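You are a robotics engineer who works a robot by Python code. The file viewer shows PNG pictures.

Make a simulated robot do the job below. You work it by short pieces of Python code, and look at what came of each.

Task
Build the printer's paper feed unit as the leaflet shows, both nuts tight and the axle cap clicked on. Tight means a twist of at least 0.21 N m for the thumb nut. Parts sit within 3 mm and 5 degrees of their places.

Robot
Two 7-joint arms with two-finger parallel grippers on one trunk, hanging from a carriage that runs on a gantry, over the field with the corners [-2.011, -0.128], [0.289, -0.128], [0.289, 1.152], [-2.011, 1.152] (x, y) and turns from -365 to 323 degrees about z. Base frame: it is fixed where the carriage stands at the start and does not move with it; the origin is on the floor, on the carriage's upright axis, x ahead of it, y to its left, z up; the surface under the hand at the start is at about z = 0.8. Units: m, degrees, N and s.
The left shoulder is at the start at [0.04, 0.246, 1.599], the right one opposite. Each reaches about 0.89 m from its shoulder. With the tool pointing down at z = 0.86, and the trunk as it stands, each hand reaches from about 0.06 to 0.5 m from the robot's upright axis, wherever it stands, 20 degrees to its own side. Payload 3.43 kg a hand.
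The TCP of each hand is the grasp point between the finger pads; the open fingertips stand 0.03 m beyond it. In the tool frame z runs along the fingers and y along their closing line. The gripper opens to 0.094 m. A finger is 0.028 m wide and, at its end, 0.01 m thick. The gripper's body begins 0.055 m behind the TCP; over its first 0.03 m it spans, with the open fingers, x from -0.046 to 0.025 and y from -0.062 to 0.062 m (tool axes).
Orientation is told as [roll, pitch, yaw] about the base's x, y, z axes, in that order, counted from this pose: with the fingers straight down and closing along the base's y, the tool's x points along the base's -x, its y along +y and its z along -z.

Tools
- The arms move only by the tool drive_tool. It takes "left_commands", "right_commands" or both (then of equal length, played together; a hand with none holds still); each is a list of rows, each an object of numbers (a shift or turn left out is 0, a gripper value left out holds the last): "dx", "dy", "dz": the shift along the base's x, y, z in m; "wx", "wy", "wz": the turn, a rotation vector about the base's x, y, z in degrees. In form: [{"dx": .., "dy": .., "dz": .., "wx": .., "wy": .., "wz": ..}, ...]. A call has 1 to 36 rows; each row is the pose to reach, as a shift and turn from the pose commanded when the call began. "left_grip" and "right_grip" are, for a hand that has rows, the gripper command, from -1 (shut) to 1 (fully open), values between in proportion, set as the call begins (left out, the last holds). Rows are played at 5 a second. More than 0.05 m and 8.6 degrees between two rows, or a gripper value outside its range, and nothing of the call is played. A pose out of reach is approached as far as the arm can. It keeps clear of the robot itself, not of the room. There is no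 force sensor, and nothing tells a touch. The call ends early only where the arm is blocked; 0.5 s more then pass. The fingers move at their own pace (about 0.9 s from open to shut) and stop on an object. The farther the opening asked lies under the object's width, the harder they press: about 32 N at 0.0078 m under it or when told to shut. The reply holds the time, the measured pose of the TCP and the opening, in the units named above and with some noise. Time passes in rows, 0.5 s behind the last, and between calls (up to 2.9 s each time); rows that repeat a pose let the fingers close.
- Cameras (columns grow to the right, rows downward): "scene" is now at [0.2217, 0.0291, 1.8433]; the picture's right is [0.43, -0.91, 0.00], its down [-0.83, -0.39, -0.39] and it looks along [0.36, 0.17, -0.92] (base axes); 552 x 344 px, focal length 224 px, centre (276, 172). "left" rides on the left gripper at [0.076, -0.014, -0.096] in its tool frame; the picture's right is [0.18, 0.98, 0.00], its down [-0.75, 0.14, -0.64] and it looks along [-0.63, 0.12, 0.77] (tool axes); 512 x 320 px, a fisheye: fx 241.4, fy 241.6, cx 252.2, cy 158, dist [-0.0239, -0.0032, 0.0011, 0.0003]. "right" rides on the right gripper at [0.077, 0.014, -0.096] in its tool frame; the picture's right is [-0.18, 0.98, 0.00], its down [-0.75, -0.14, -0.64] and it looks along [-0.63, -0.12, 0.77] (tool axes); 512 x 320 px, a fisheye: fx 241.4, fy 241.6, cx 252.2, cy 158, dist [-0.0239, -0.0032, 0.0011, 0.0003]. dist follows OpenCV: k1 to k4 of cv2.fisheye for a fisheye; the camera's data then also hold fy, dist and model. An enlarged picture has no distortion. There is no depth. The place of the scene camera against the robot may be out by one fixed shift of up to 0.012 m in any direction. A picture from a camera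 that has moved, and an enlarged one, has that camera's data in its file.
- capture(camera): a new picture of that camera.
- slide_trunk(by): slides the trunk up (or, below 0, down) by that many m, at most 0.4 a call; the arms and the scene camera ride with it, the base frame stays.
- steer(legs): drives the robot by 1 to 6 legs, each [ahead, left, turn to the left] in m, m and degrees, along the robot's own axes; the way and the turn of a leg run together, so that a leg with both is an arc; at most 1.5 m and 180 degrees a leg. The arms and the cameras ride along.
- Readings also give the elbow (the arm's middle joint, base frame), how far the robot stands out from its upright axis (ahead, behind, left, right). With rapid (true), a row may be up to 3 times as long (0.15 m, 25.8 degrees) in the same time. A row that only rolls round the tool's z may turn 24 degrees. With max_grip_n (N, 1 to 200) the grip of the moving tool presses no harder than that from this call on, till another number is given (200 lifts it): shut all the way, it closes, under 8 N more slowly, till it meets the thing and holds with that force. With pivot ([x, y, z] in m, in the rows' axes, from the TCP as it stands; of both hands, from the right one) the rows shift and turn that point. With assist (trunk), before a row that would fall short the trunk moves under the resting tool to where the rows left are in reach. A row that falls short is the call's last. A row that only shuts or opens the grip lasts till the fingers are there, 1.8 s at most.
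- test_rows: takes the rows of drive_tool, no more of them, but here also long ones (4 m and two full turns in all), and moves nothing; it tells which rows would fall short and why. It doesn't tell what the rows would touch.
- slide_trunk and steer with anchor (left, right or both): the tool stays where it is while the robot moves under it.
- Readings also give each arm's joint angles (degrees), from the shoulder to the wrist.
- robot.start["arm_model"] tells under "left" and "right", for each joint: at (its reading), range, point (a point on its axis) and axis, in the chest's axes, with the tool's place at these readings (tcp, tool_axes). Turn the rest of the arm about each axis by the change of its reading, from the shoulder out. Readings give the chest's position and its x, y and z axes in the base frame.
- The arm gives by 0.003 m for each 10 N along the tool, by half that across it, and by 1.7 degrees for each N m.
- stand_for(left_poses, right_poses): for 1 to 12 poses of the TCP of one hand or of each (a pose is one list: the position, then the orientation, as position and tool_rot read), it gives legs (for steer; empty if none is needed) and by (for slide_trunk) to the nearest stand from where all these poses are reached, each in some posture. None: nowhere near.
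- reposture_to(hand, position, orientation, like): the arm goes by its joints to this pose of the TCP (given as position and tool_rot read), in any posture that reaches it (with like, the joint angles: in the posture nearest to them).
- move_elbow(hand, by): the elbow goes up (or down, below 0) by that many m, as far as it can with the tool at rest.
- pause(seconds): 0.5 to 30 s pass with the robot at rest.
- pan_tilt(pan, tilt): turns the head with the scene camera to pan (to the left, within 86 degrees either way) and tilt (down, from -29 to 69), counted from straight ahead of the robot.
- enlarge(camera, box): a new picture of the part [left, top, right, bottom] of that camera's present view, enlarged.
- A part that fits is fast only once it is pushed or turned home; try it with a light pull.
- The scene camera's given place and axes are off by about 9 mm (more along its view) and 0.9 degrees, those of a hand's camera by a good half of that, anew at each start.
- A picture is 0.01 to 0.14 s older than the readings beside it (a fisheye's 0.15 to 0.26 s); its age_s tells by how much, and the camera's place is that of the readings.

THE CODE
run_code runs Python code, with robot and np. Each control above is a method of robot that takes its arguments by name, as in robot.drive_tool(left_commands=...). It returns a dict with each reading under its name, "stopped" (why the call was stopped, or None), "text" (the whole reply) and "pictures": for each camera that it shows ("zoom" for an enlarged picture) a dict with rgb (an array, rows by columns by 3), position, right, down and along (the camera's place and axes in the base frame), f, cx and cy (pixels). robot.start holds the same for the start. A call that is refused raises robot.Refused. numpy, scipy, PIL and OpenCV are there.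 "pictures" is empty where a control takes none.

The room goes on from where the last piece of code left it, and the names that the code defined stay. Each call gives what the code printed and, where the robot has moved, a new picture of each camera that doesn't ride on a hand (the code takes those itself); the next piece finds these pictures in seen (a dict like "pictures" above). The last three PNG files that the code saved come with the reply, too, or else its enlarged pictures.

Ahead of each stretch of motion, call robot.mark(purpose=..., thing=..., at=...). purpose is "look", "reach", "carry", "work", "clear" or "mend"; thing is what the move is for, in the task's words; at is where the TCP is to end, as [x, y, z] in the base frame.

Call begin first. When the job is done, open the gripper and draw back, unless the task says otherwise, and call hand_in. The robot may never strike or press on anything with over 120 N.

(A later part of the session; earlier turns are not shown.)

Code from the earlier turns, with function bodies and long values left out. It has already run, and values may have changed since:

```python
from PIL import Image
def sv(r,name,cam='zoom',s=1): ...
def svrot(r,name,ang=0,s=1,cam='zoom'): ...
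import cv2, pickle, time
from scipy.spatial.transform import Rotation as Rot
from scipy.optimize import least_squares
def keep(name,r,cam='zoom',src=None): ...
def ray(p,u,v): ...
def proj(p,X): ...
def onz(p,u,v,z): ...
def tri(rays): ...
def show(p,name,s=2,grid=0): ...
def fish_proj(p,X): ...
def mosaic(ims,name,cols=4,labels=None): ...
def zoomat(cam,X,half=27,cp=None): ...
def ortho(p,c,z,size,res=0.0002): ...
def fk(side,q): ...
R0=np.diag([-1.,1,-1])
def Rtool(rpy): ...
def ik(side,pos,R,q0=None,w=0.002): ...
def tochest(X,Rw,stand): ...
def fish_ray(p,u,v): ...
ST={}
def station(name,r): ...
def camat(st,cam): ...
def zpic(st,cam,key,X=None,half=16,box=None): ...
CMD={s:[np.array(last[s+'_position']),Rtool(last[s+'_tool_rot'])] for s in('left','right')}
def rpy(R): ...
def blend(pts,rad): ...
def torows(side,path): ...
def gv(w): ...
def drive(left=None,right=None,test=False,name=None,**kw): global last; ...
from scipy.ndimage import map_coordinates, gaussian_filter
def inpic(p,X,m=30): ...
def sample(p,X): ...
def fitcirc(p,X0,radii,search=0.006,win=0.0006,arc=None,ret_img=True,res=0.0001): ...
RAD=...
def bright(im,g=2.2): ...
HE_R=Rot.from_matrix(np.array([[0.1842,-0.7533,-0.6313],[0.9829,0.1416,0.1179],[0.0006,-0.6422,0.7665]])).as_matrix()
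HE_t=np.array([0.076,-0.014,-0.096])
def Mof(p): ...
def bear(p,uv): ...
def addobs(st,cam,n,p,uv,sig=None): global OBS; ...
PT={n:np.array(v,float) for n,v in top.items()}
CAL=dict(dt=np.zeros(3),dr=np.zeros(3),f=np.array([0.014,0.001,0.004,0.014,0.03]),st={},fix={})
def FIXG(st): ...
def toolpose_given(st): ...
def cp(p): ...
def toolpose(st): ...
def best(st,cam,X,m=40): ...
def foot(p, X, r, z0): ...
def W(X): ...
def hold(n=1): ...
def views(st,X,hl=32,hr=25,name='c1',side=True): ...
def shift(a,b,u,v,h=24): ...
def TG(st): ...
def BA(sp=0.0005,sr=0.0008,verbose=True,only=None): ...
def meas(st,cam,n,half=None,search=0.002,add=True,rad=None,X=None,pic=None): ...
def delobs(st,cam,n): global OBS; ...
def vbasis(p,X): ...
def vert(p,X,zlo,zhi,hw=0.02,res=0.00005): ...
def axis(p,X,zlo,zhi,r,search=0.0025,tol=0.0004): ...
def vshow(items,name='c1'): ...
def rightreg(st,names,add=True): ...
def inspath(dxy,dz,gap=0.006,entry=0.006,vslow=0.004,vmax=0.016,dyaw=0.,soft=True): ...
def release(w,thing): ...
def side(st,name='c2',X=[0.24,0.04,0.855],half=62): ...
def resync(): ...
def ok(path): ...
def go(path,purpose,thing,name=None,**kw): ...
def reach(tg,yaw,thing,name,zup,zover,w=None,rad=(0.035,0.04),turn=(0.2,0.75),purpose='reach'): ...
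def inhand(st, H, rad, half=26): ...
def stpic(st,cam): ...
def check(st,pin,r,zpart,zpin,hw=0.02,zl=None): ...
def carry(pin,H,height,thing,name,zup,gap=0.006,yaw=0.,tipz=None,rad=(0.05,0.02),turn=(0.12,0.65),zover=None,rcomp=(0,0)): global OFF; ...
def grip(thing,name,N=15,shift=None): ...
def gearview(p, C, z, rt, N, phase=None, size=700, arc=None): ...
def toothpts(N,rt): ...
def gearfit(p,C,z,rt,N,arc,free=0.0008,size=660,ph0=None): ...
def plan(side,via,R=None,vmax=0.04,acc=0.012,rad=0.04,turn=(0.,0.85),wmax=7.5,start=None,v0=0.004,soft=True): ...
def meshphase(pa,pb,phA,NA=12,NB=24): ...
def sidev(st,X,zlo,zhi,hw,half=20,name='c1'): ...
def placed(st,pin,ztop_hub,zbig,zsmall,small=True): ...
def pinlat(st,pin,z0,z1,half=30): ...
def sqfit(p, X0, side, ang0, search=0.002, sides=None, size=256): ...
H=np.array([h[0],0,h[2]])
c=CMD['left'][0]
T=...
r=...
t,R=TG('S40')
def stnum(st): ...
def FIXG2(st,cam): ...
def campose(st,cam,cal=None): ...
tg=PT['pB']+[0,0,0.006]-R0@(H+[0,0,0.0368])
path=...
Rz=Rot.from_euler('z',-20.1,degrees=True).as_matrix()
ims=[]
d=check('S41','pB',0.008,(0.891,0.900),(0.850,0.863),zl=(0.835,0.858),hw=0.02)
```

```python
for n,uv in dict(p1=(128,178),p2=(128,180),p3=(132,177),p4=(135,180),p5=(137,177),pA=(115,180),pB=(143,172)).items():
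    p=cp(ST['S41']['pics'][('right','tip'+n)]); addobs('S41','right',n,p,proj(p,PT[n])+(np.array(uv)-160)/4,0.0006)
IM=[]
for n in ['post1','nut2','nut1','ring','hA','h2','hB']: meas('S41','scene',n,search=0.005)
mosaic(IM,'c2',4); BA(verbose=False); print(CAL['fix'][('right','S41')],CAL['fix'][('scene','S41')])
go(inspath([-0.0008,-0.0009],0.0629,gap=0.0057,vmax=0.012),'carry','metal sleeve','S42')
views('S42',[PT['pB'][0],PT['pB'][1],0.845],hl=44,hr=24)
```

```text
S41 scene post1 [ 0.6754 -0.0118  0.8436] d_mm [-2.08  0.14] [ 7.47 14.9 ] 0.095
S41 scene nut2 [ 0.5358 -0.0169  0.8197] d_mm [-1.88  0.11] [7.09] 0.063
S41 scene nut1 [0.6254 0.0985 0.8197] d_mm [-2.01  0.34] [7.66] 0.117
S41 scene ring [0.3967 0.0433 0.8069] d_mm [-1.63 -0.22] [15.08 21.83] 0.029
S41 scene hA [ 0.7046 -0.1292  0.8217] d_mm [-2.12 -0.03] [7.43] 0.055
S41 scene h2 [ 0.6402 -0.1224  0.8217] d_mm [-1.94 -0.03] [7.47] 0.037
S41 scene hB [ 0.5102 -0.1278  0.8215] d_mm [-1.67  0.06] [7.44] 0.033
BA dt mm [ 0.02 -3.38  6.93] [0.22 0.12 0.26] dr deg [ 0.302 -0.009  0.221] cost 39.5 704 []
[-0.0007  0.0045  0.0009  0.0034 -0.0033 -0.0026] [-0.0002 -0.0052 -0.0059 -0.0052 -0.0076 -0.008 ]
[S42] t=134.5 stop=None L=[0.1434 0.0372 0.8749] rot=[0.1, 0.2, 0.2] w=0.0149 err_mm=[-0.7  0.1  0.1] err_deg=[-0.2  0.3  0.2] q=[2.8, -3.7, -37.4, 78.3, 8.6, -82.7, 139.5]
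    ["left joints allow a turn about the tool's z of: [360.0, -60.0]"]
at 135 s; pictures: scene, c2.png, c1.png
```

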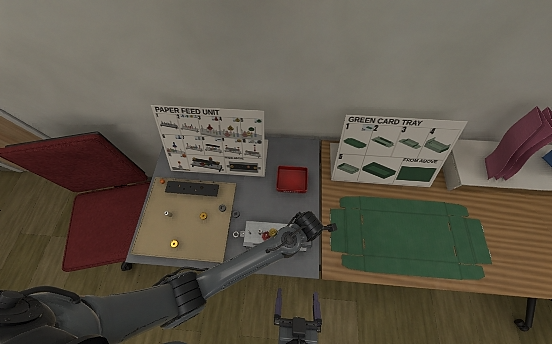

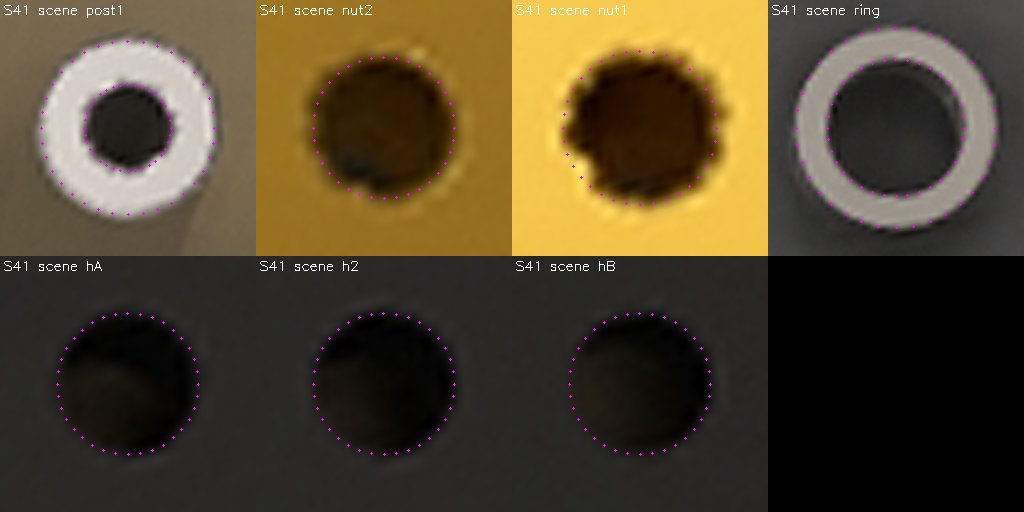

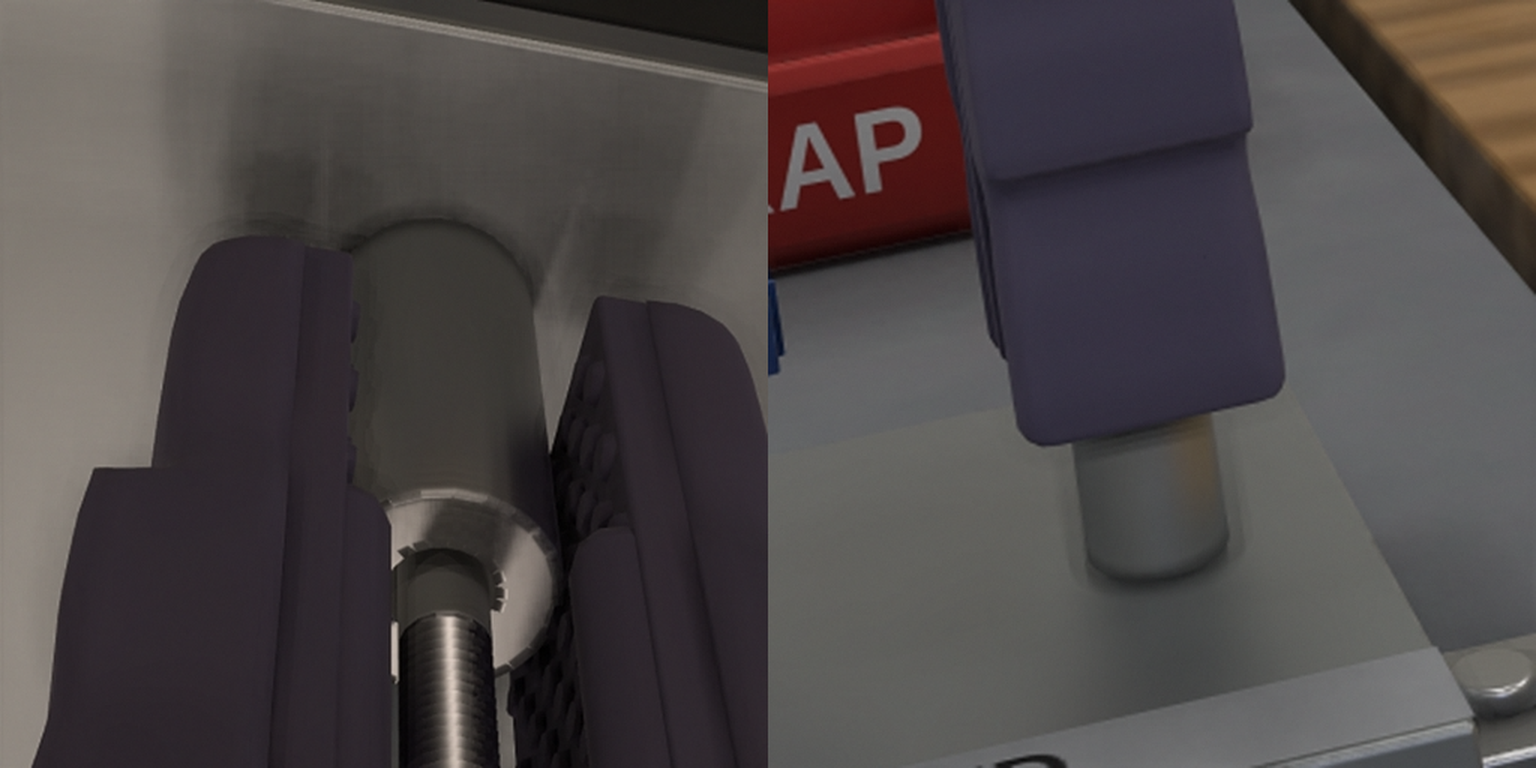

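```python
release(0.036,'metal sleeve')
OFF=np.array([-0.001,0.0003,0.0004])
reach([PT['post1'][0],PT['post1'][1],0.857],0,'second metal sleeve','S43',0.965,0.915,rad=(0.022,0.04))
views('S43',PT['post1']-[0,0,0.015],hl=40,side=False)
IM=[]; o=meas('S43','left','post1',search=0.003,half=22); t,R=toolpose('S43'); print('in tool',R.T@(o['X']-t),t)
Image.fromarray(camat('S43','left')['rgb']).resize((1024,640),Image.LANCZOS).save('c2.png')
```

```text
[None] t=135.3 stop=None L=[0.1432 0.037  0.8751] rot=[0.1, 0.2, 0.2] w=0.0359 err_mm=[-0.9 -0.1  0.3] err_deg=[-0.2  0.3  0.2] q=[2.8, -3.7, -37.4, 78.4, 8.6, -82.7, 139.4]
    ["left joints allow a turn about the tool's z of: [360.0, -60.0]"]
[S43] t=140.3 stop=None L=[ 0.6787 -0.0116  0.8564] rot=[-0.3, 0.2, 0.0] w=0.0359 err_mm=[ 0.2  0.6 -0.2] err_deg=[-0.3  0.2  0. ] q=[-5.0, -7.5, 55.6, 89.4, -1.6, -80.3, 56.0]
    ["left joints allow a turn about the tool's z of: [360.0, -250.0]"]
S43 left post1 [ 0.6778 -0.0117  0.8436] d_mm [0.33 0.16] [ 7.05 15.6 ] 0.068
in tool [ 0.0005 -0.0002  0.0124] [ 0.6784 -0.0115  0.8561]
at 140 s; pictures: scene, c1.png, c2.png
```

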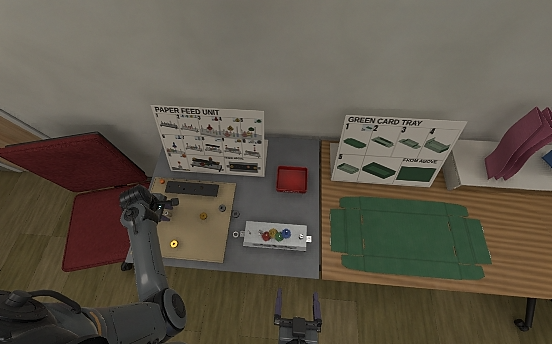

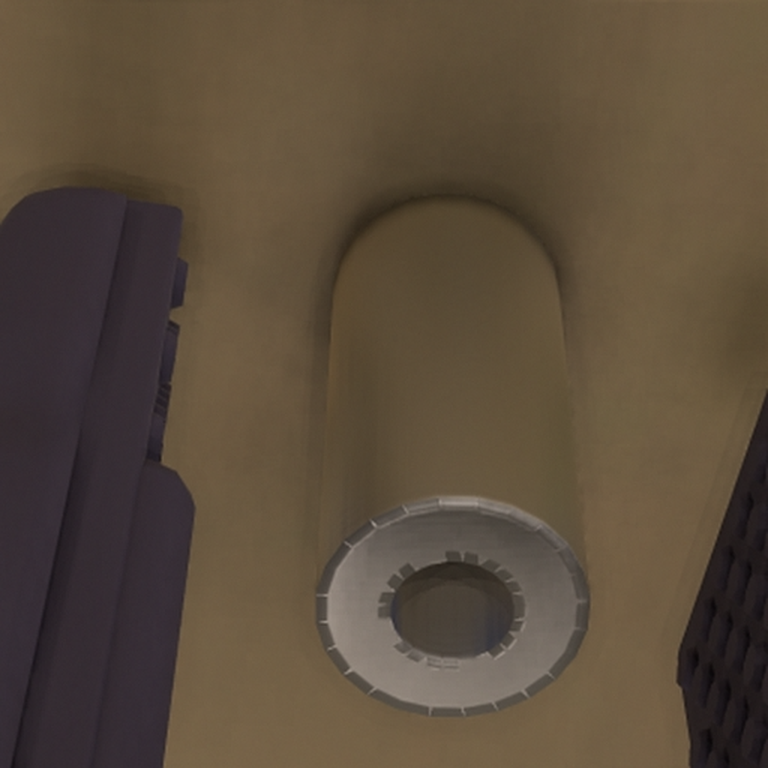

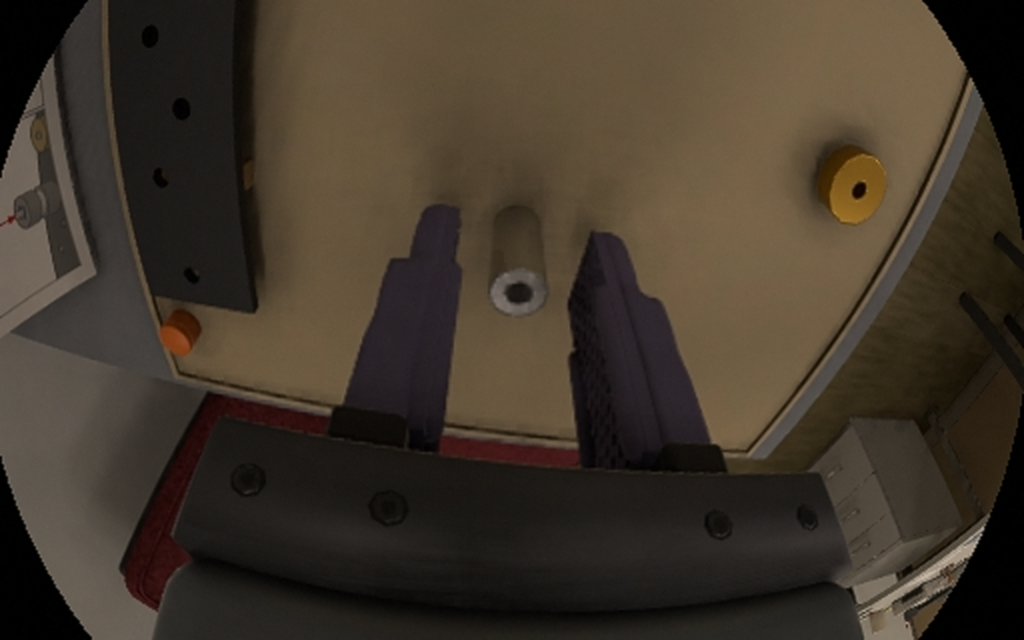

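```python
grip('second metal sleeve','S44',N=15); IM=[]
for n in ['nut1','hA','h1','h2','h3']: meas('S44','left',n,search=0.003,half=14)
zpic('S44','left','cap',PT['cap'],16); zpic('S44','left','pledge',[0.668,-0.105,0.815],22); zpic('S44','left','plcorner',[0.722,-0.105,0.815],22); zpic('S44','left','nut1full',PT['nut1'],24); zpic('S44','left','plwide',[0.66,-0.14,0.815],60)
H=np.array([0.0002,0,0.0126]); h=inhand('S44',H,RAD['post2'],half=30)
OFFP=np.array([-0.001,0.0004,0.0003])
carry('pA',H,0.0368,'second metal sleeve','S45',0.953,gap=0.006,rcomp=(0.25,-0.2),rad=(0.06,0.014))
d=check('S45','pA',0.008,(0.891,0.900),(0.850,0.863),zl=(0.835,0.858),hw=0.02)
```

```text
[S44] t=142.1 stop=None L=[ 0.6788 -0.0118  0.8567] rot=[-0.3, 0.2, 0.0] w=0.0151 err_mm=[0.3 0.4 0.1] err_deg=[-0.3  0.2  0. ] q=[-5.0, -7.5, 55.6, 89.4, -1.5, -80.3, 55.9]
    ["left joints allow a turn about the tool's z of: [360.0, -250.0]"]
S44 left nut1 [0.6279 0.0984 0.8197] d_mm [0.52 0.24] [6.78] 0.012
S44 left hA [ 0.7071 -0.1294  0.8217] d_mm [ 0.37 -0.23] [7.52] 0.002
S44 left h1 [ 0.667  -0.1352  0.8217] d_mm [ 0.35 -0.27] [7.52] 0.002
S44 left h2 [ 0.6425 -0.1227  0.8217] d_mm [ 0.34 -0.26] [7.54] 0.001
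S44 left h3 [ 0.6178 -0.1349  0.8217] d_mm [ 0.24 -0.27] [7.54] 0.001
in hand [ 0.42  0.16 12.6 ] [ 7.06 15.69] 0.049
[S45] t=145.8 stop=None L=[0.3381 0.0383 0.9379] rot=[0.2, -0.1, 0.2] w=0.0151 err_mm=[-1.7  0.5  0.4] err_deg=[-0.05  0.1   0.2 ] q=[-20.2, 6.7, -16.9, 112.7, 12.6, -91.7, 116.0]
    ["left joints allow a turn about the tool's z of: [350.0, -100.0]"]
side: pin [-0.0001  0.006 ] part [-0.0001  0.0159]  left: pin [0.0001 0.0059] part(pred) -0.00066
move by mm [ 0.3  -0.71] | by readings [ 0.24 -0.62] tool [0.3385 0.0388 0.9381]
at 146 s; pictures: scene, c1.png
```

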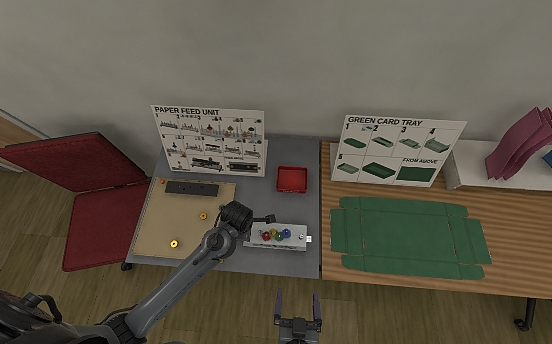

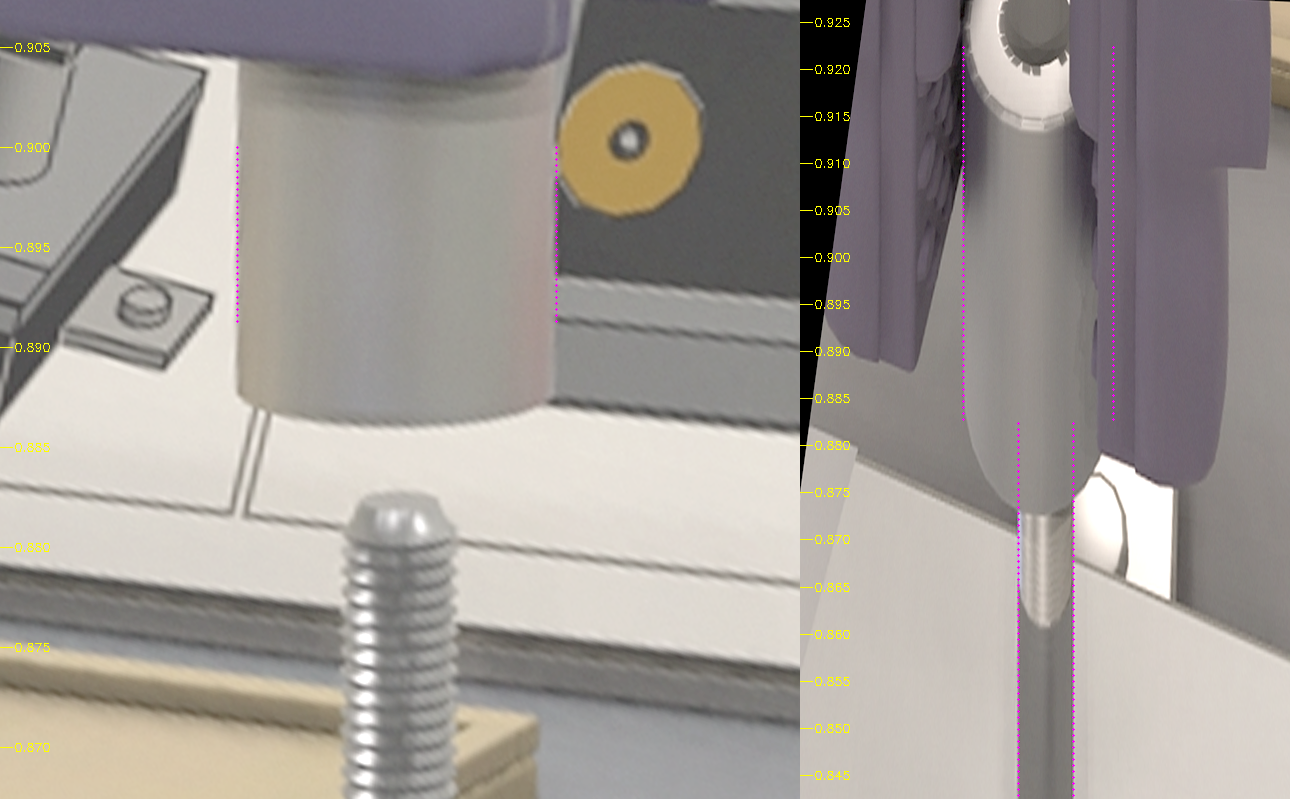

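```python
go(inspath([0.00025,-0.0006],0.0626,gap=0.0055,vmax=0.012),'carry','second metal sleeve','S46')
views('S46',[PT['pA'][0],PT['pA'][1],0.845],hl=44,hr=24)
def plane_x(p,x,y0,y1,z0,z1,res):
    pass
def wall(p,y,x0,x1,z0,z1,res):
    xs=np.arange(x1,x0,-res)-res/2; zs=np.arange(z1,z0,-res)-res/2
    G=np.stack([xs[None,:]+0*zs[:,None],np.full((len(zs),len(xs)),y),zs[:,None]+0*xs[None,:]],-1); uv=proj(p,G)
    im=bright(cv2.remap(p['rgb'],(uv[...,0]-0.5).astype(np.float32),(uv[...,1]-0.5).astype(np.float32),cv2.INTER_CUBIC)).copy()
    for zz in np.arange(np.ceil(z0*200)/200,z1,0.005):
        yy=int((z1-zz)/res); cv2.line(im,(0,yy),(12,yy),(255,255,0),1); cv2.putText(im,f'{zz:.3f}',(14,yy+4),cv2.FONT_HERSHEY_SIMPLEX,0.4,(255,255,0),1)
    return im
hm=np.mean([PT[n] for n in('hA','hB')],0); ang=np.degrees(np.arctan2(*(PT['hA']-PT['hB'])[1::-1])); print('plate centre',hm,'angle',ang,'unit angle',np.degrees(np.arctan2(*(PT['pA']-PT['pB'])[1::-1])))
for a,b in zip(['hA','h1','h2','h3','h4','h5','hB'],['pA','p1','p2','p3','p4','p5','pB']):
    Rz=Rot.from_euler('z',-ang,degrees=True).as_matrix(); print(a,((Rz@(PT[a]-hm))*1000).round(2),((PT[b]-0.5*(PT['pA']+PT['pB']))*1000).round(2))
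p=cp(ST['S44']['pics'][('left','pledge')]); Image.fromarray(wall(p,hm[1]+0.0258+np.tan(np.radians(ang))*0.058,0.64,0.70,0.80,0.83,0.00006)).save('c2.png')
p=cp(ST['S1']['pics'][('left','pl1')]); p=best('S1','left',[0.62,-0.16,0.815],60); O=bright(ortho(p,[0.61,-0.145],0.8216,0.08+1e-5,0.0001)).copy()
for yy in np.arange(-0.18,-0.11,0.01): x=int((-0.145+0.04-yy)/0.0001); cv2.line(O,(x,0),(x,15),(255,255,0),1); cv2.putText(O,f'{yy:.2f}',(x-15,28),cv2.FONT_HERSHEY_SIMPLEX,0.4,(255,255,0),1)
Image.fromarray(O).save('c3.png'); print(p['position'])
```

```text
[S46] t=148.1 stop=None L=[0.3384 0.0378 0.8763] rot=[0.2, -0.1, 0.2] w=0.0151 err_mm=[-1.6  0.6  1.4] err_deg=[-0.05  0.1   0.2 ] q=[-19.3, 3.2, -14.4, 101.5, 12.1, -82.0, 113.1]
    ["left joints allow a turn about the tool's z of: [360.0, -110.0]"]
plate centre [ 0.6093 -0.1285  0.8216] angle -0.38428334259801566 unit angle -0.02877695738522178
hA [97.43 -0.    0.06] [97.3  -0.05 -0.  ]
h1 [57.42 -6.1   0.11] [ 57.48  -6.21 -14.95]
h2 [32.87  6.28  0.06] [ 32.93   6.21 -14.96]
h3 [ 8.32 -6.13  0.05] [  8.32  -6.15 -14.96]
h4 [-16.24   6.24   0.02] [-16.11   6.18 -14.99]
h5 [-40.82  -6.14   0.03] [-40.69  -6.18  28.96]
hB [-97.43  -0.    -0.06] [-97.3    0.05   0.  ]
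[ 0.496  -0.0177  1.1983]
at 148 s; pictures: scene, c1.png, c2.png, c3.png
```

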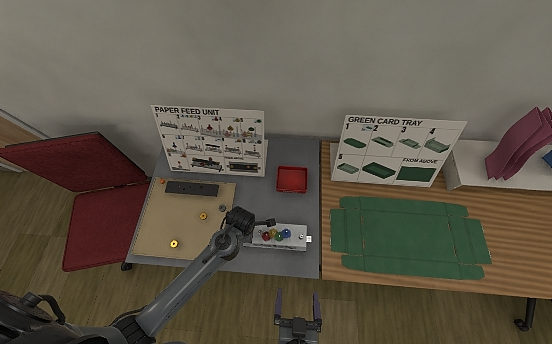

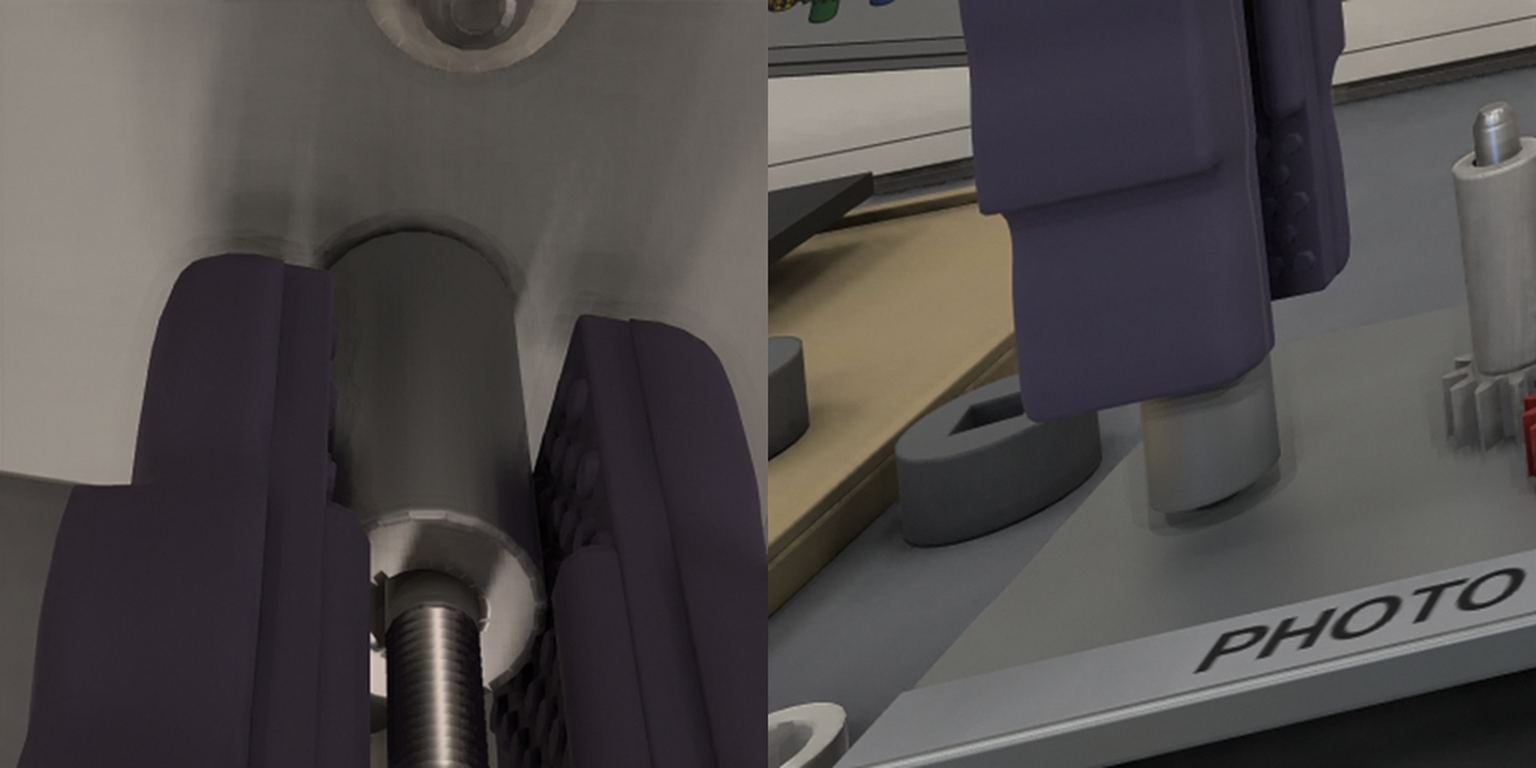

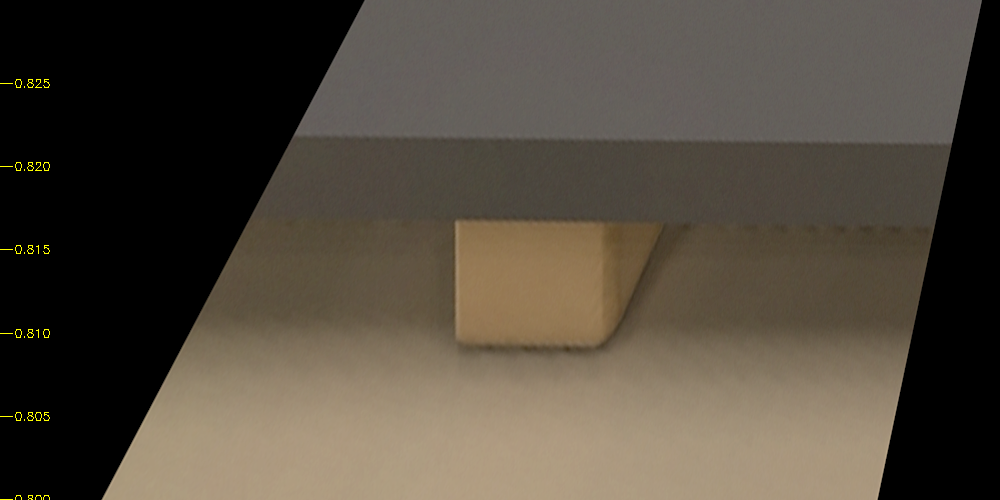

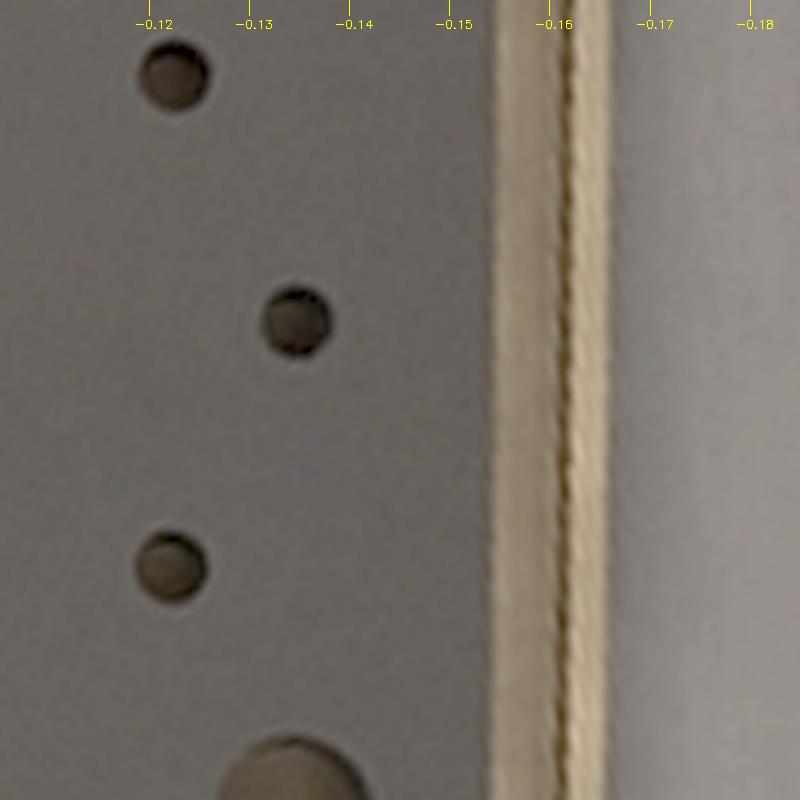

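```python
p=cp(ST['S44']['pics'][('left','plwide')]); ys=np.arange(-0.15,-0.20,-0.0001)
V=sample(p,np.stack([np.linspace(0.65,0.67,20)[:,None]+0*ys,ys+np.zeros((20,1)),np.full((20,len(ys)),0.8216)],-1)).mean(0); G=np.linalg.norm(gaussian_filter(V,(2,0),order=(1,0)),axis=1)
from scipy.signal import find_peaks
pk=find_peaks(G,height=0.6)[0]; print(ys[pk],G[pk].round(1),p['position'])
ya=ys[pk][-1]; C1=np.array([-0.0177,1.1983]);C2=p['position'][1:]
A=np.c_[np.array([-0.1667,0.8216])-C1,-(np.array([ya,0.8216])-C2)]; s=np.linalg.solve(A,C2-C1); rim=C1+s[0]*A[:,0]; print('rim outer top edge y,z',rim)
assert rim[1]<0.8125
release(0.036,'second metal sleeve')
OFF=np.array([-0.0008,0.0004,0.0003])
reach([hm[0],hm[1],0.8447],ang,'top plate','S47',0.935,0.90,rad=(0.02,0.035),w=0.068)
Image.fromarray(camat('S47','left')['rgb']).resize((1024,640),Image.LANCZOS).save('c2.png')
IM=[]
for n in ['h3','h4','h5','h2','nut2']: meas('S47','left',n,search=0.003,half=28 if n=='h5' else 18)
mosaic(IM,'c1',5); t,R=toolpose('S47'); print(t,rpy(R))
```

```text
[-0.1541 -0.155  -0.1559 -0.1574 -0.1582 -0.1817 -0.1836 -0.1861 -0.1873 -0.1961 -0.1971 -0.1979 -0.1986] [ 1.  12.8  1.   1.3  6.7  3.6  3.2  1.3 14.6  0.8 12.9  5.3  5. ] [ 0.603  -0.0286  0.9459]
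rim outer top edge y,z [-0.1537  0.8544]
Traceback (most recent call last):
  File "code82", line 8, in <module>
    assert rim[1]<0.8125
           ^^^^^^^^^^^^^
AssertionError
at 148 s; pictures: none, as the robot has not moved
```

```python
O=bright(ortho(p,[0.66,-0.175],0.8216,0.07+1e-5,0.0001)).copy()
for yy in np.arange(-0.20,-0.14,0.01): x=int((-0.175+0.035-yy)/0.0001); cv2.line(O,(x,0),(x,15),(255,255,0),1); cv2.putText(O,f'{yy:.2f}',(x-15,28),cv2.FONT_HERSHEY_SIMPLEX,0.4,(255,255,0),1)
Image.fromarray(O).save('c3.png')
for ya in(-0.155,-0.1582,-0.1817,-0.1873):
    A=np.c_[np.array([-0.1667,0.8216])-C1,-(np.array([ya,0.8216])-C2)]; s=np.linalg.solve(A,C2-C1); print(ya,C1+s[0]*A[:,0])
```

```text
-0.155 [-0.1742  0.8028]
-0.1582 [-0.1719  0.8085]
-0.1817 [-0.1596  0.8395]
-0.1873 [-0.1574  0.845 ]
at 148 s; pictures: c3.png
```

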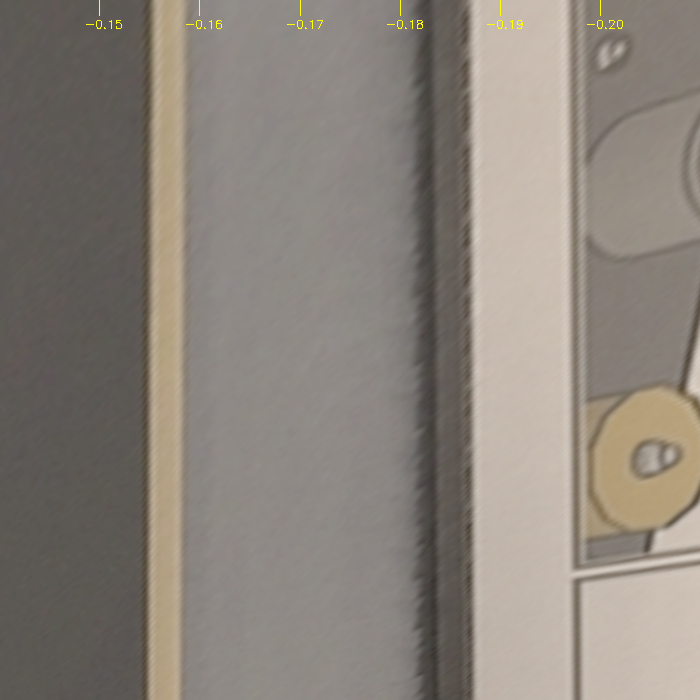

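```python
release(0.036,'second metal sleeve')
OFF=np.array([-0.0008,0.0004,0.0003])
reach([hm[0],hm[1],0.8445],ang,'top plate','S47',0.935,0.90,rad=(0.02,0.035),w=0.068)
Image.fromarray(camat('S47','left')['rgb']).resize((1024,640),Image.LANCZOS).save('c2.png')
IM=[]
for n in ['h3','h4','h5','h2','nut2']: meas('S47','left',n,search=0.003,half=28 if n=='h5' else 18)
mosaic(IM,'c1',5); t,R=toolpose('S47'); print(t,rpy(R)); side('S47','c3',half=66)
```

```text
[None] t=149.1 stop=None L=[0.3383 0.0378 0.8764] rot=[0.2, -0.1, 0.2] w=0.0362 err_mm=[-1.7  0.6  1.5] err_deg=[-0.05  0.1   0.2 ] q=[-19.3, 3.2, -14.4, 101.5, 12.1, -82.0, 113.1]
    ["left joints allow a turn about the tool's z of: [360.0, -110.0]"]
[S47] t=152.8 stop=None L=[ 0.6097 -0.1286  0.8449] rot=[-0.1, 0.2, 0.0] w=0.0682 err_mm=[-0.4  0.3  0.7] err_deg=[-0.1   0.2   0.38] q=[3.4, 3.4, 37.6, 73.0, -4.2, -77.7, 76.8]
    ["left joints allow a turn about the tool's z of: [360.0, -240.0]"]
S47 left h3 [ 0.6177 -0.1349  0.8217] d_mm [ 0.16 -0.27] [7.54] 0.002
S47 left h4 [ 0.5932 -0.1223  0.8216] d_mm [ 0.11 -0.19] [7.54] 0.001
S47 left h5 [ 0.5685 -0.1345  0.8216] d_mm [ 0.05 -0.2 ] [15.93] 0.018
S47 left h2 [ 0.6424 -0.1227  0.8217] d_mm [ 0.21 -0.28] [7.53] 0.003
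S47 left nut2 [ 0.5376 -0.0169  0.8197] d_mm [-0.05  0.09] [6.82] 0.027
[ 0.6095 -0.129   0.8447] [-0.0626  0.309   0.1316]
at 153 s; pictures: scene, c2.png, c1.png, c3.png
```

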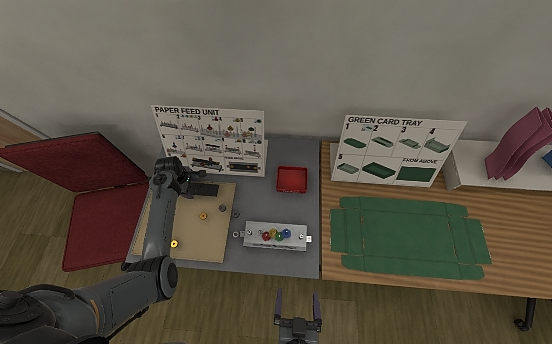

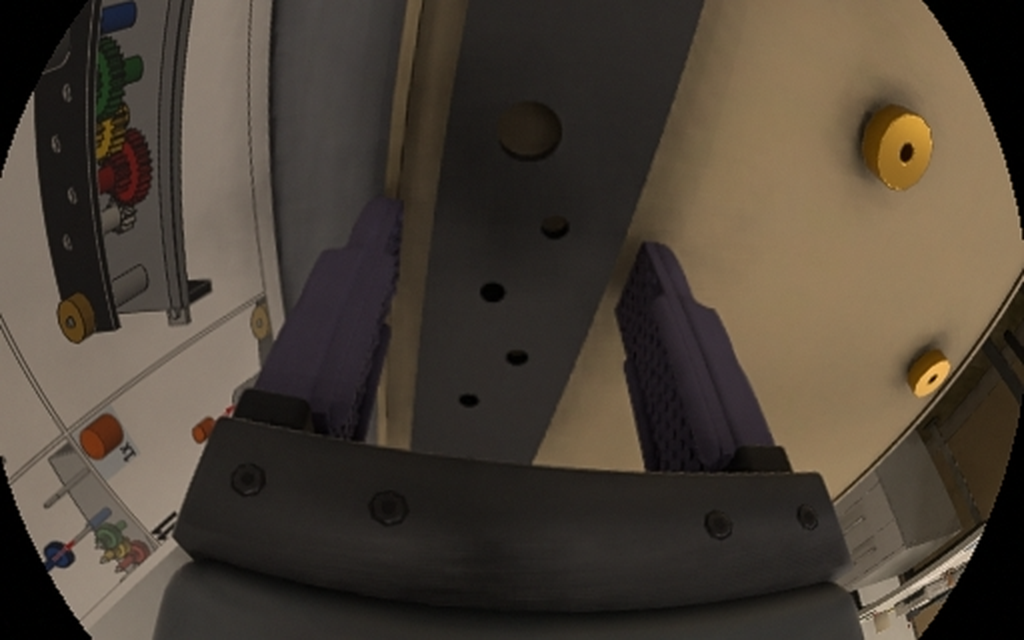

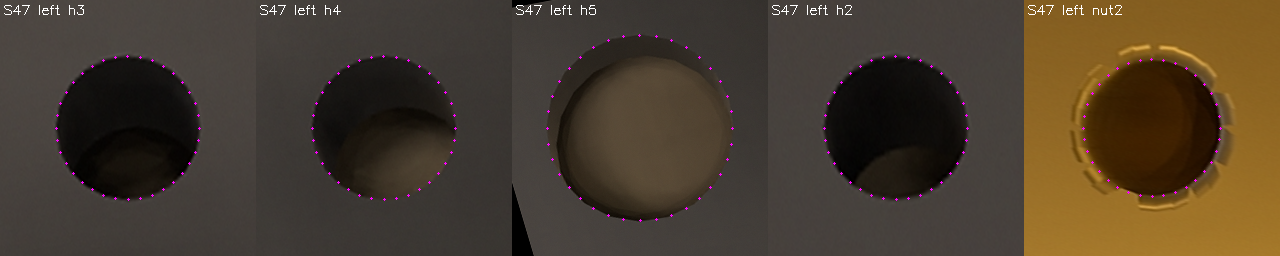

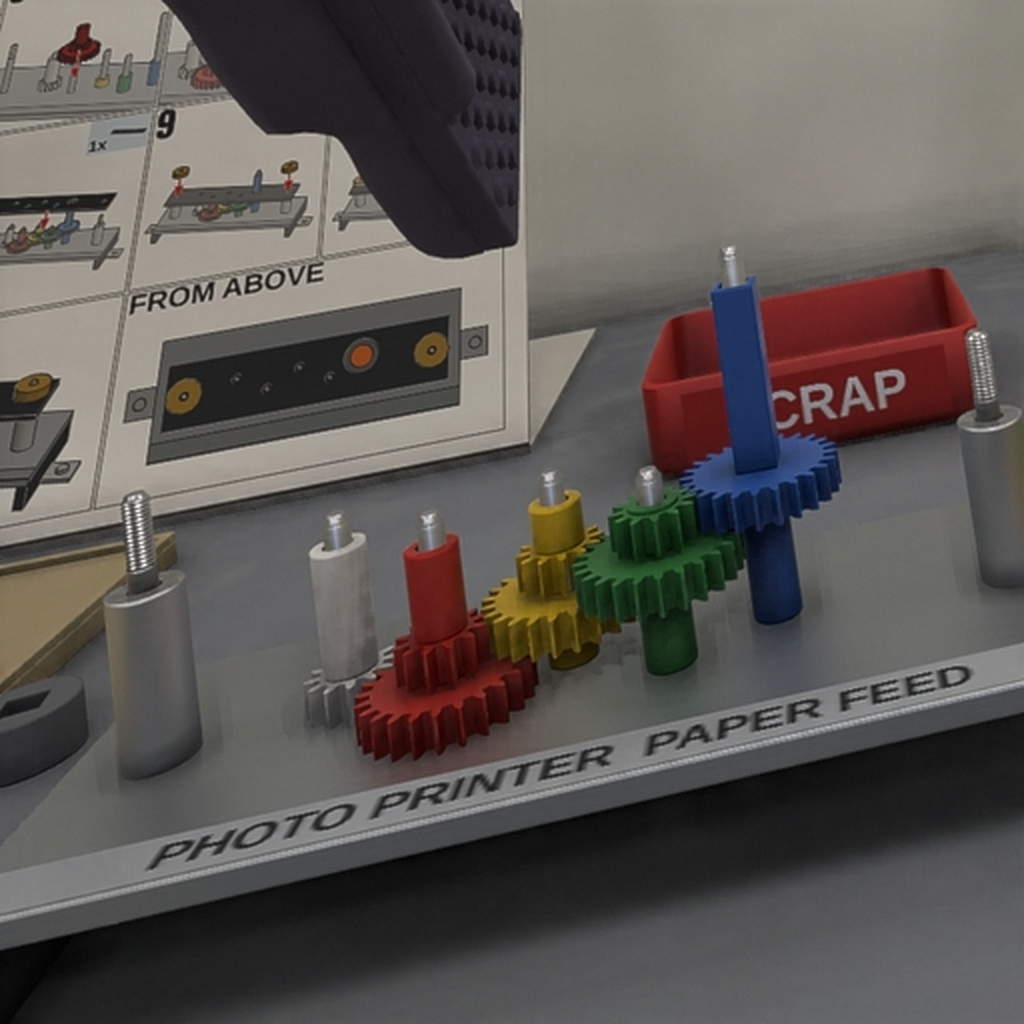

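```python
BA(verbose=False)
HN=['hA','h1','h2','h3','h4','h5','hB']; hm=np.mean([PT[n] for n in('hA','hB')],0); ang=np.degrees(np.arctan2(*(PT['hA']-PT['hB'])[1::-1]))
PL={n:(Rot.from_euler('z',-ang,degrees=True).as_matrix()@(PT[n]-hm))*[1,1,0] for n in HN}
t,R=toolpose('S47'); PH=[R.T@(hm-t),R.T@Rot.from_euler('z',ang,degrees=True).as_matrix()]; print(PH[0],rpy(R),t)
def platepose(st,names=('h1','h2','h3','h4','h5'),search=0.0015):
    t,R=toolpose(st); C,M=campose(st,'left'); obs=[]
    for n in names:
        X=t+R@(PH[0]+PH[1]@PL[n]); p=cp(zpic(st,'left','pl'+n,X,30 if n=='h5' else 16)); o=fitcirc(p,X,RAD[n],search=search,win=0.0004); IM.append(o['img']); obs.append((n,bear(p,o['uv'])))
    def pose(x): return PH[0]+x[:3],Rot.from_rotvec(x[3:]).as_matrix()@PH[1]
    def f(x):
        c,Q=pose(x); res=[]
        for n,b in obs: d=M.T@(t+R@(c+Q@PL[n])-C); res.append((d/np.linalg.norm(d)-b)/0.0003)
        return np.r_[np.ravel(res),x[:3]/[0.002,0.002,0.0005],x[3:]/[0.003,0.005,0.02]]
    s=least_squares(f,np.zeros(6),x_scale=1e-3); c,Q=pose(s.x)
    print('plate in hand',(c*1000).round(2),'change deg',np.degrees(s.x[3:]).round(2),'cost',round(s.cost,2),'| world',t+R@c,Rot.from_matrix(R@Q).as_euler('xyz',degrees=True).round(2)); return [c,Q]
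OFF=t-CMD['left'][0]
grip('top plate','S48',N=30); IM=[]; PH=platepose('S48'); mosaic(IM,'c1',5)
```

```text
BA dt mm [ 0.04 -3.36  6.94] [0.21 0.11 0.26] dr deg [ 0.31  -0.016  0.222] cost 41.5 755 []
[0.0002 0.0003 0.0228] [-0.0649  0.3022  0.1316] [ 0.6096 -0.1288  0.8445]
[S48] t=154.0 stop=None L=[ 0.6099 -0.1288  0.8451] rot=[-0.1, 0.2, -0.2] w=0.0518 err_mm=[-0.2  0.1  0.9] err_deg=[-0.1   0.2   0.18] q=[3.4, 3.5, 37.6, 73.0, -4.3, -77.7, 76.5]
    ["left joints allow a turn about the tool's z of: [360.0, -240.0]"]
plate in hand [ 0.34 -0.09 22.9 ] change deg [ 0.03  0.04 -0.42] cost 0.48 | world [ 0.6094 -0.1291  0.822 ] [ 0.06 -0.04 -0.36]
at 154 s; pictures: scene, c1.png
```

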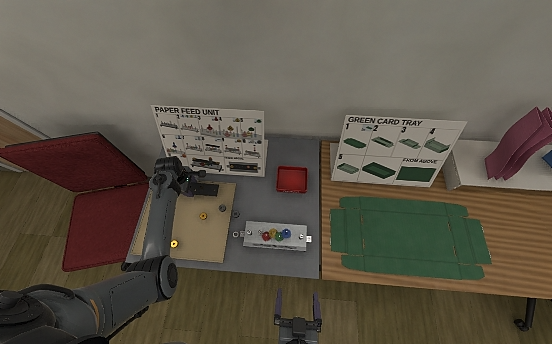

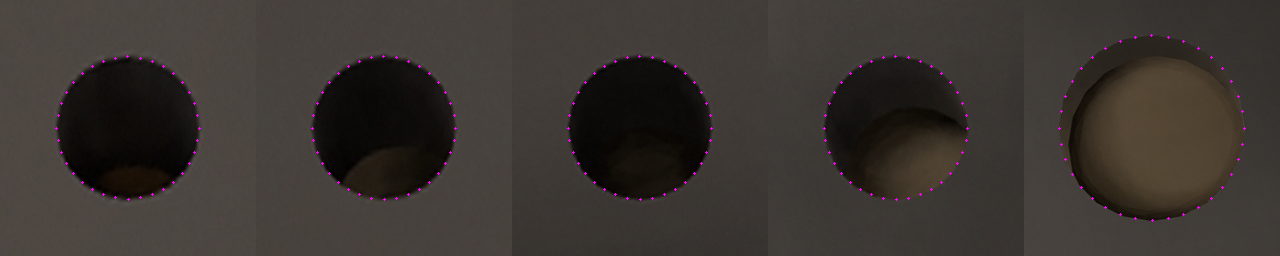

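```python
PC=0.5*(PT['pA']+PT['pB']); UA=np.degrees(np.arctan2(*(PT['pA']-PT['pB'])[1::-1]))
Rw=Rot.from_euler('z',UA,degrees=True).as_matrix()@PH[1].T; print(rpy(Rw))
OFF=np.array([-0.0012,0.0005,0.0005]); tg=np.array([PC[0],PC[1],0.9217])-Rw@PH[0]; c=CMD['left'][0]
Rc=Rot.from_rotvec(np.radians([0.15,-0.2,-0.15])).as_matrix()@Rw
path=plan('left',[[c[0],c[1],0.954],W([tg[0],tg[1],0.954]),W(tg)],Rc,rad=[0.06,0.009],vmax=0.034,acc=0.009)
go(path,'carry','top plate','S49')
IM=[]; PH=platepose('S49'); mosaic(IM,'c1',5); print('target',PC,UA)
Image.fromarray(camat('S49','left')['rgb']).resize((1024,640),Image.LANCZOS).save('c2.png'); side('S49','c3',X=[0.24,0.04,0.88],half=74)
```

```text
[-0.0411  0.2572  0.0728]
[S49] t=158.7 stop=None L=[0.243  0.0379 0.9454] rot=[-0.2, 0.1, 0.3] w=0.0518 err_mm=[0.1 0.  1.3] err_deg=[-0.31  0.04  0.38] q=[-8.7, 6.0, -30.6, 104.9, 9.7, -94.3, 132.1]
    ["left joints allow a turn about the tool's z of: [360.0, -90.0]"]
plate in hand [ 0.37 -0.11 22.83] change deg [ 0.01  0.03 -0.02] cost 0.61 | world [0.2417 0.038  0.9224] [-0.03 -0.01  0.17]
target [0.2413 0.0383 0.8824] -0.030488236674264146
at 159 s; pictures: scene, c1.png, c2.png, c3.png
```

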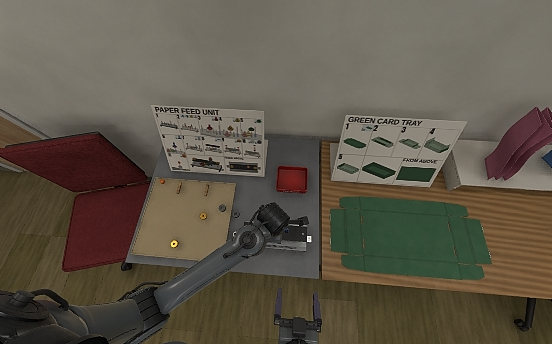

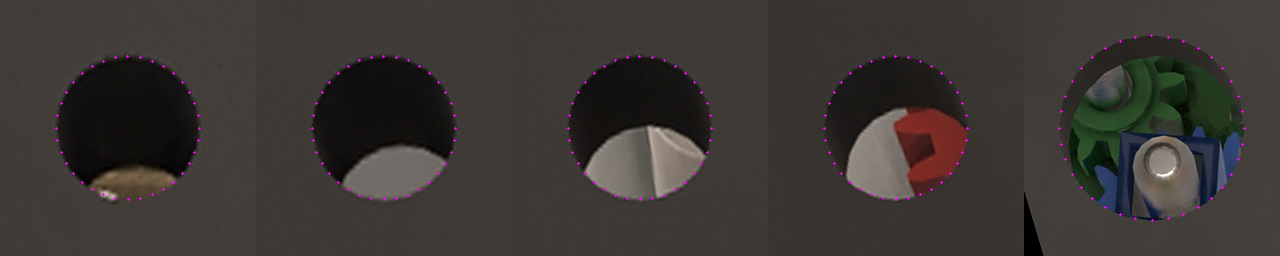

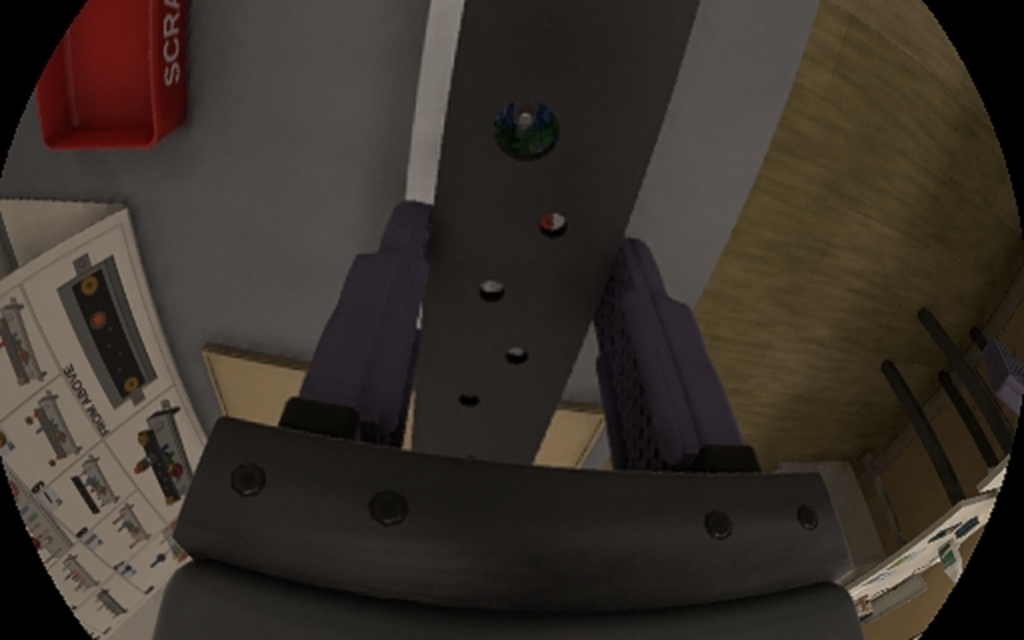

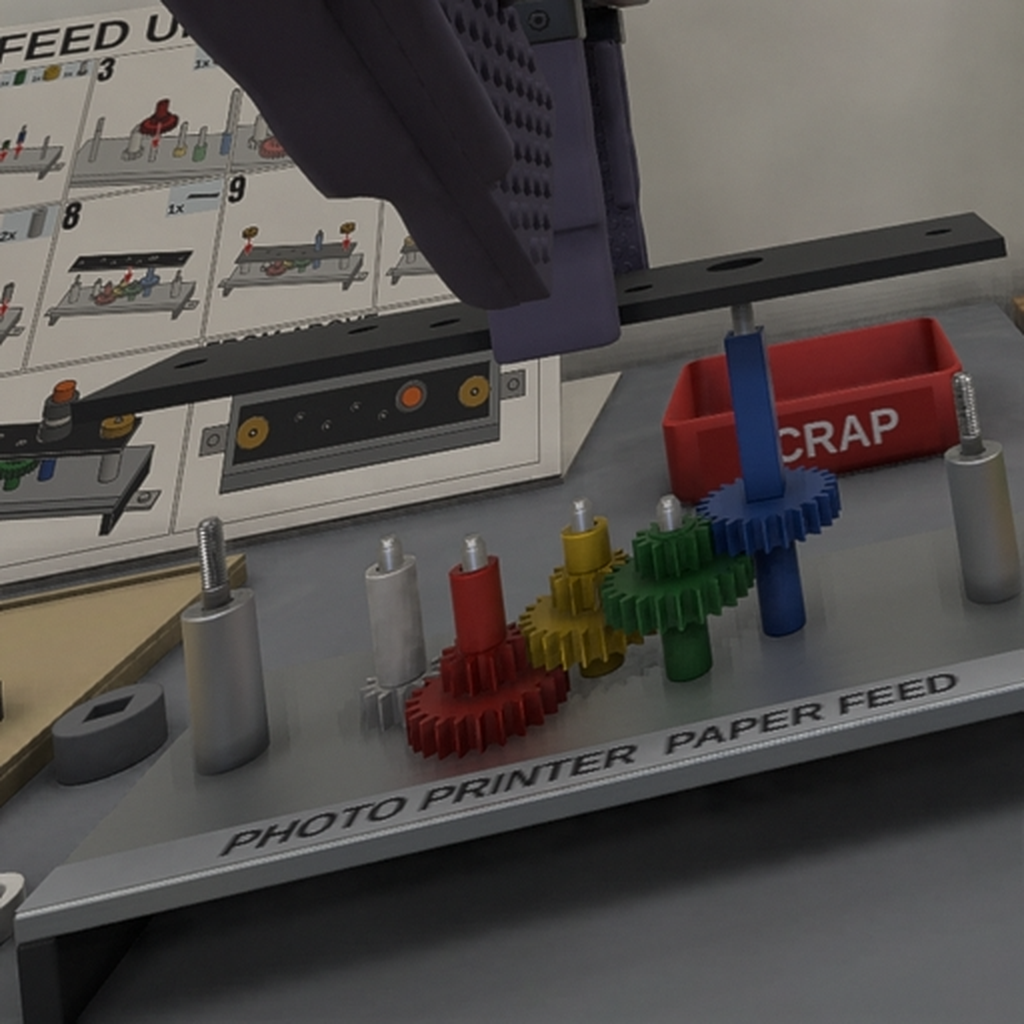

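```python
IM=[]; p=cp(ST['S49']['pics'][('left','plh5')])
o=meas('S49','left','p5',pic=p,rad=(0.0018,),search=0.0015)
BA(verbose=False); print(CAL['st']['S49'],PT['p5'])
t,R=toolpose('S49'); cw=t+R@PH[0]; Q=R@PH[1]; print('plate',cw,Rot.from_matrix(Q).as_euler('xyz',degrees=True).round(2))
for a,b in zip(HN,['pA','p1','p2','p3','p4','p5','pB']): print(a,((cw+Q@PL[a]-PT[b])*1000)[:2].round(2))
p=cp(ST['S49']['pics'][('left','plh5')]); O=bright(ortho(p,PT['p5'],0.903,0.024+1e-5,0.00004)).copy(); h5=cw+Q@PL['h5']
cv2.circle(O,(int(300-(h5[1]-PT['p5'][1])/0.00004),int(300-(h5[0]-PT['p5'][0])/0.00004)),200,(255,0,255),1); cv2.drawMarker(O,(300,300),(0,255,255),cv2.MARKER_CROSS,20,1); Image.fromarray(O).save('c2.png')
X=PT['p5']; pr_=cp(zpic('S49','right','v',X+[0,0,0.003],17)); a=axis(pr_,X,0.9045,0.908,0.003); e=vbasis(pr_,X)[0]; lat=(h5-X)@e; print('side pin',a,'hole pred',lat)
vshow([(pr_,X,0.893,0.93,0.018,[(a[0]-.003,.9,.93),(a[0]+.003,.9,.93),(lat-.008,.9,.93),(lat+.008,.9,.93)])]); mosaic(IM,'c3',1)
```

```text
S49 left p5 [0.2016 0.0322 0.9114] d_mm [1.03 0.06] [3.73] 0.115
BA dt mm [ 0.05 -3.36  6.93] [0.21 0.11 0.26] dr deg [ 0.31  -0.015  0.222] cost 42.9 764 []
[-0.0007  0.     -0.0002  0.      0.     -0.    ] [0.2008 0.0321 0.9116]
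plate [0.2411 0.038  0.9222] [-0.03 -0.01  0.16]
hA [-0.19 -0.01]
h1 [-0.37 -0.09]
h2 [-0.4  -0.21]
h3 [-0.36 -0.3 ]
h4 [-0.55 -0.29]
h5 [-0.57 -0.4 ]
hB [-0.54 -0.6 ]
side pin (np.float64(-5.00000000000448e-05), np.float64(0.005649999999999966)) hole pred 0.000600912423727552
at 159 s; pictures: c2.png, c1.png, c3.png
```

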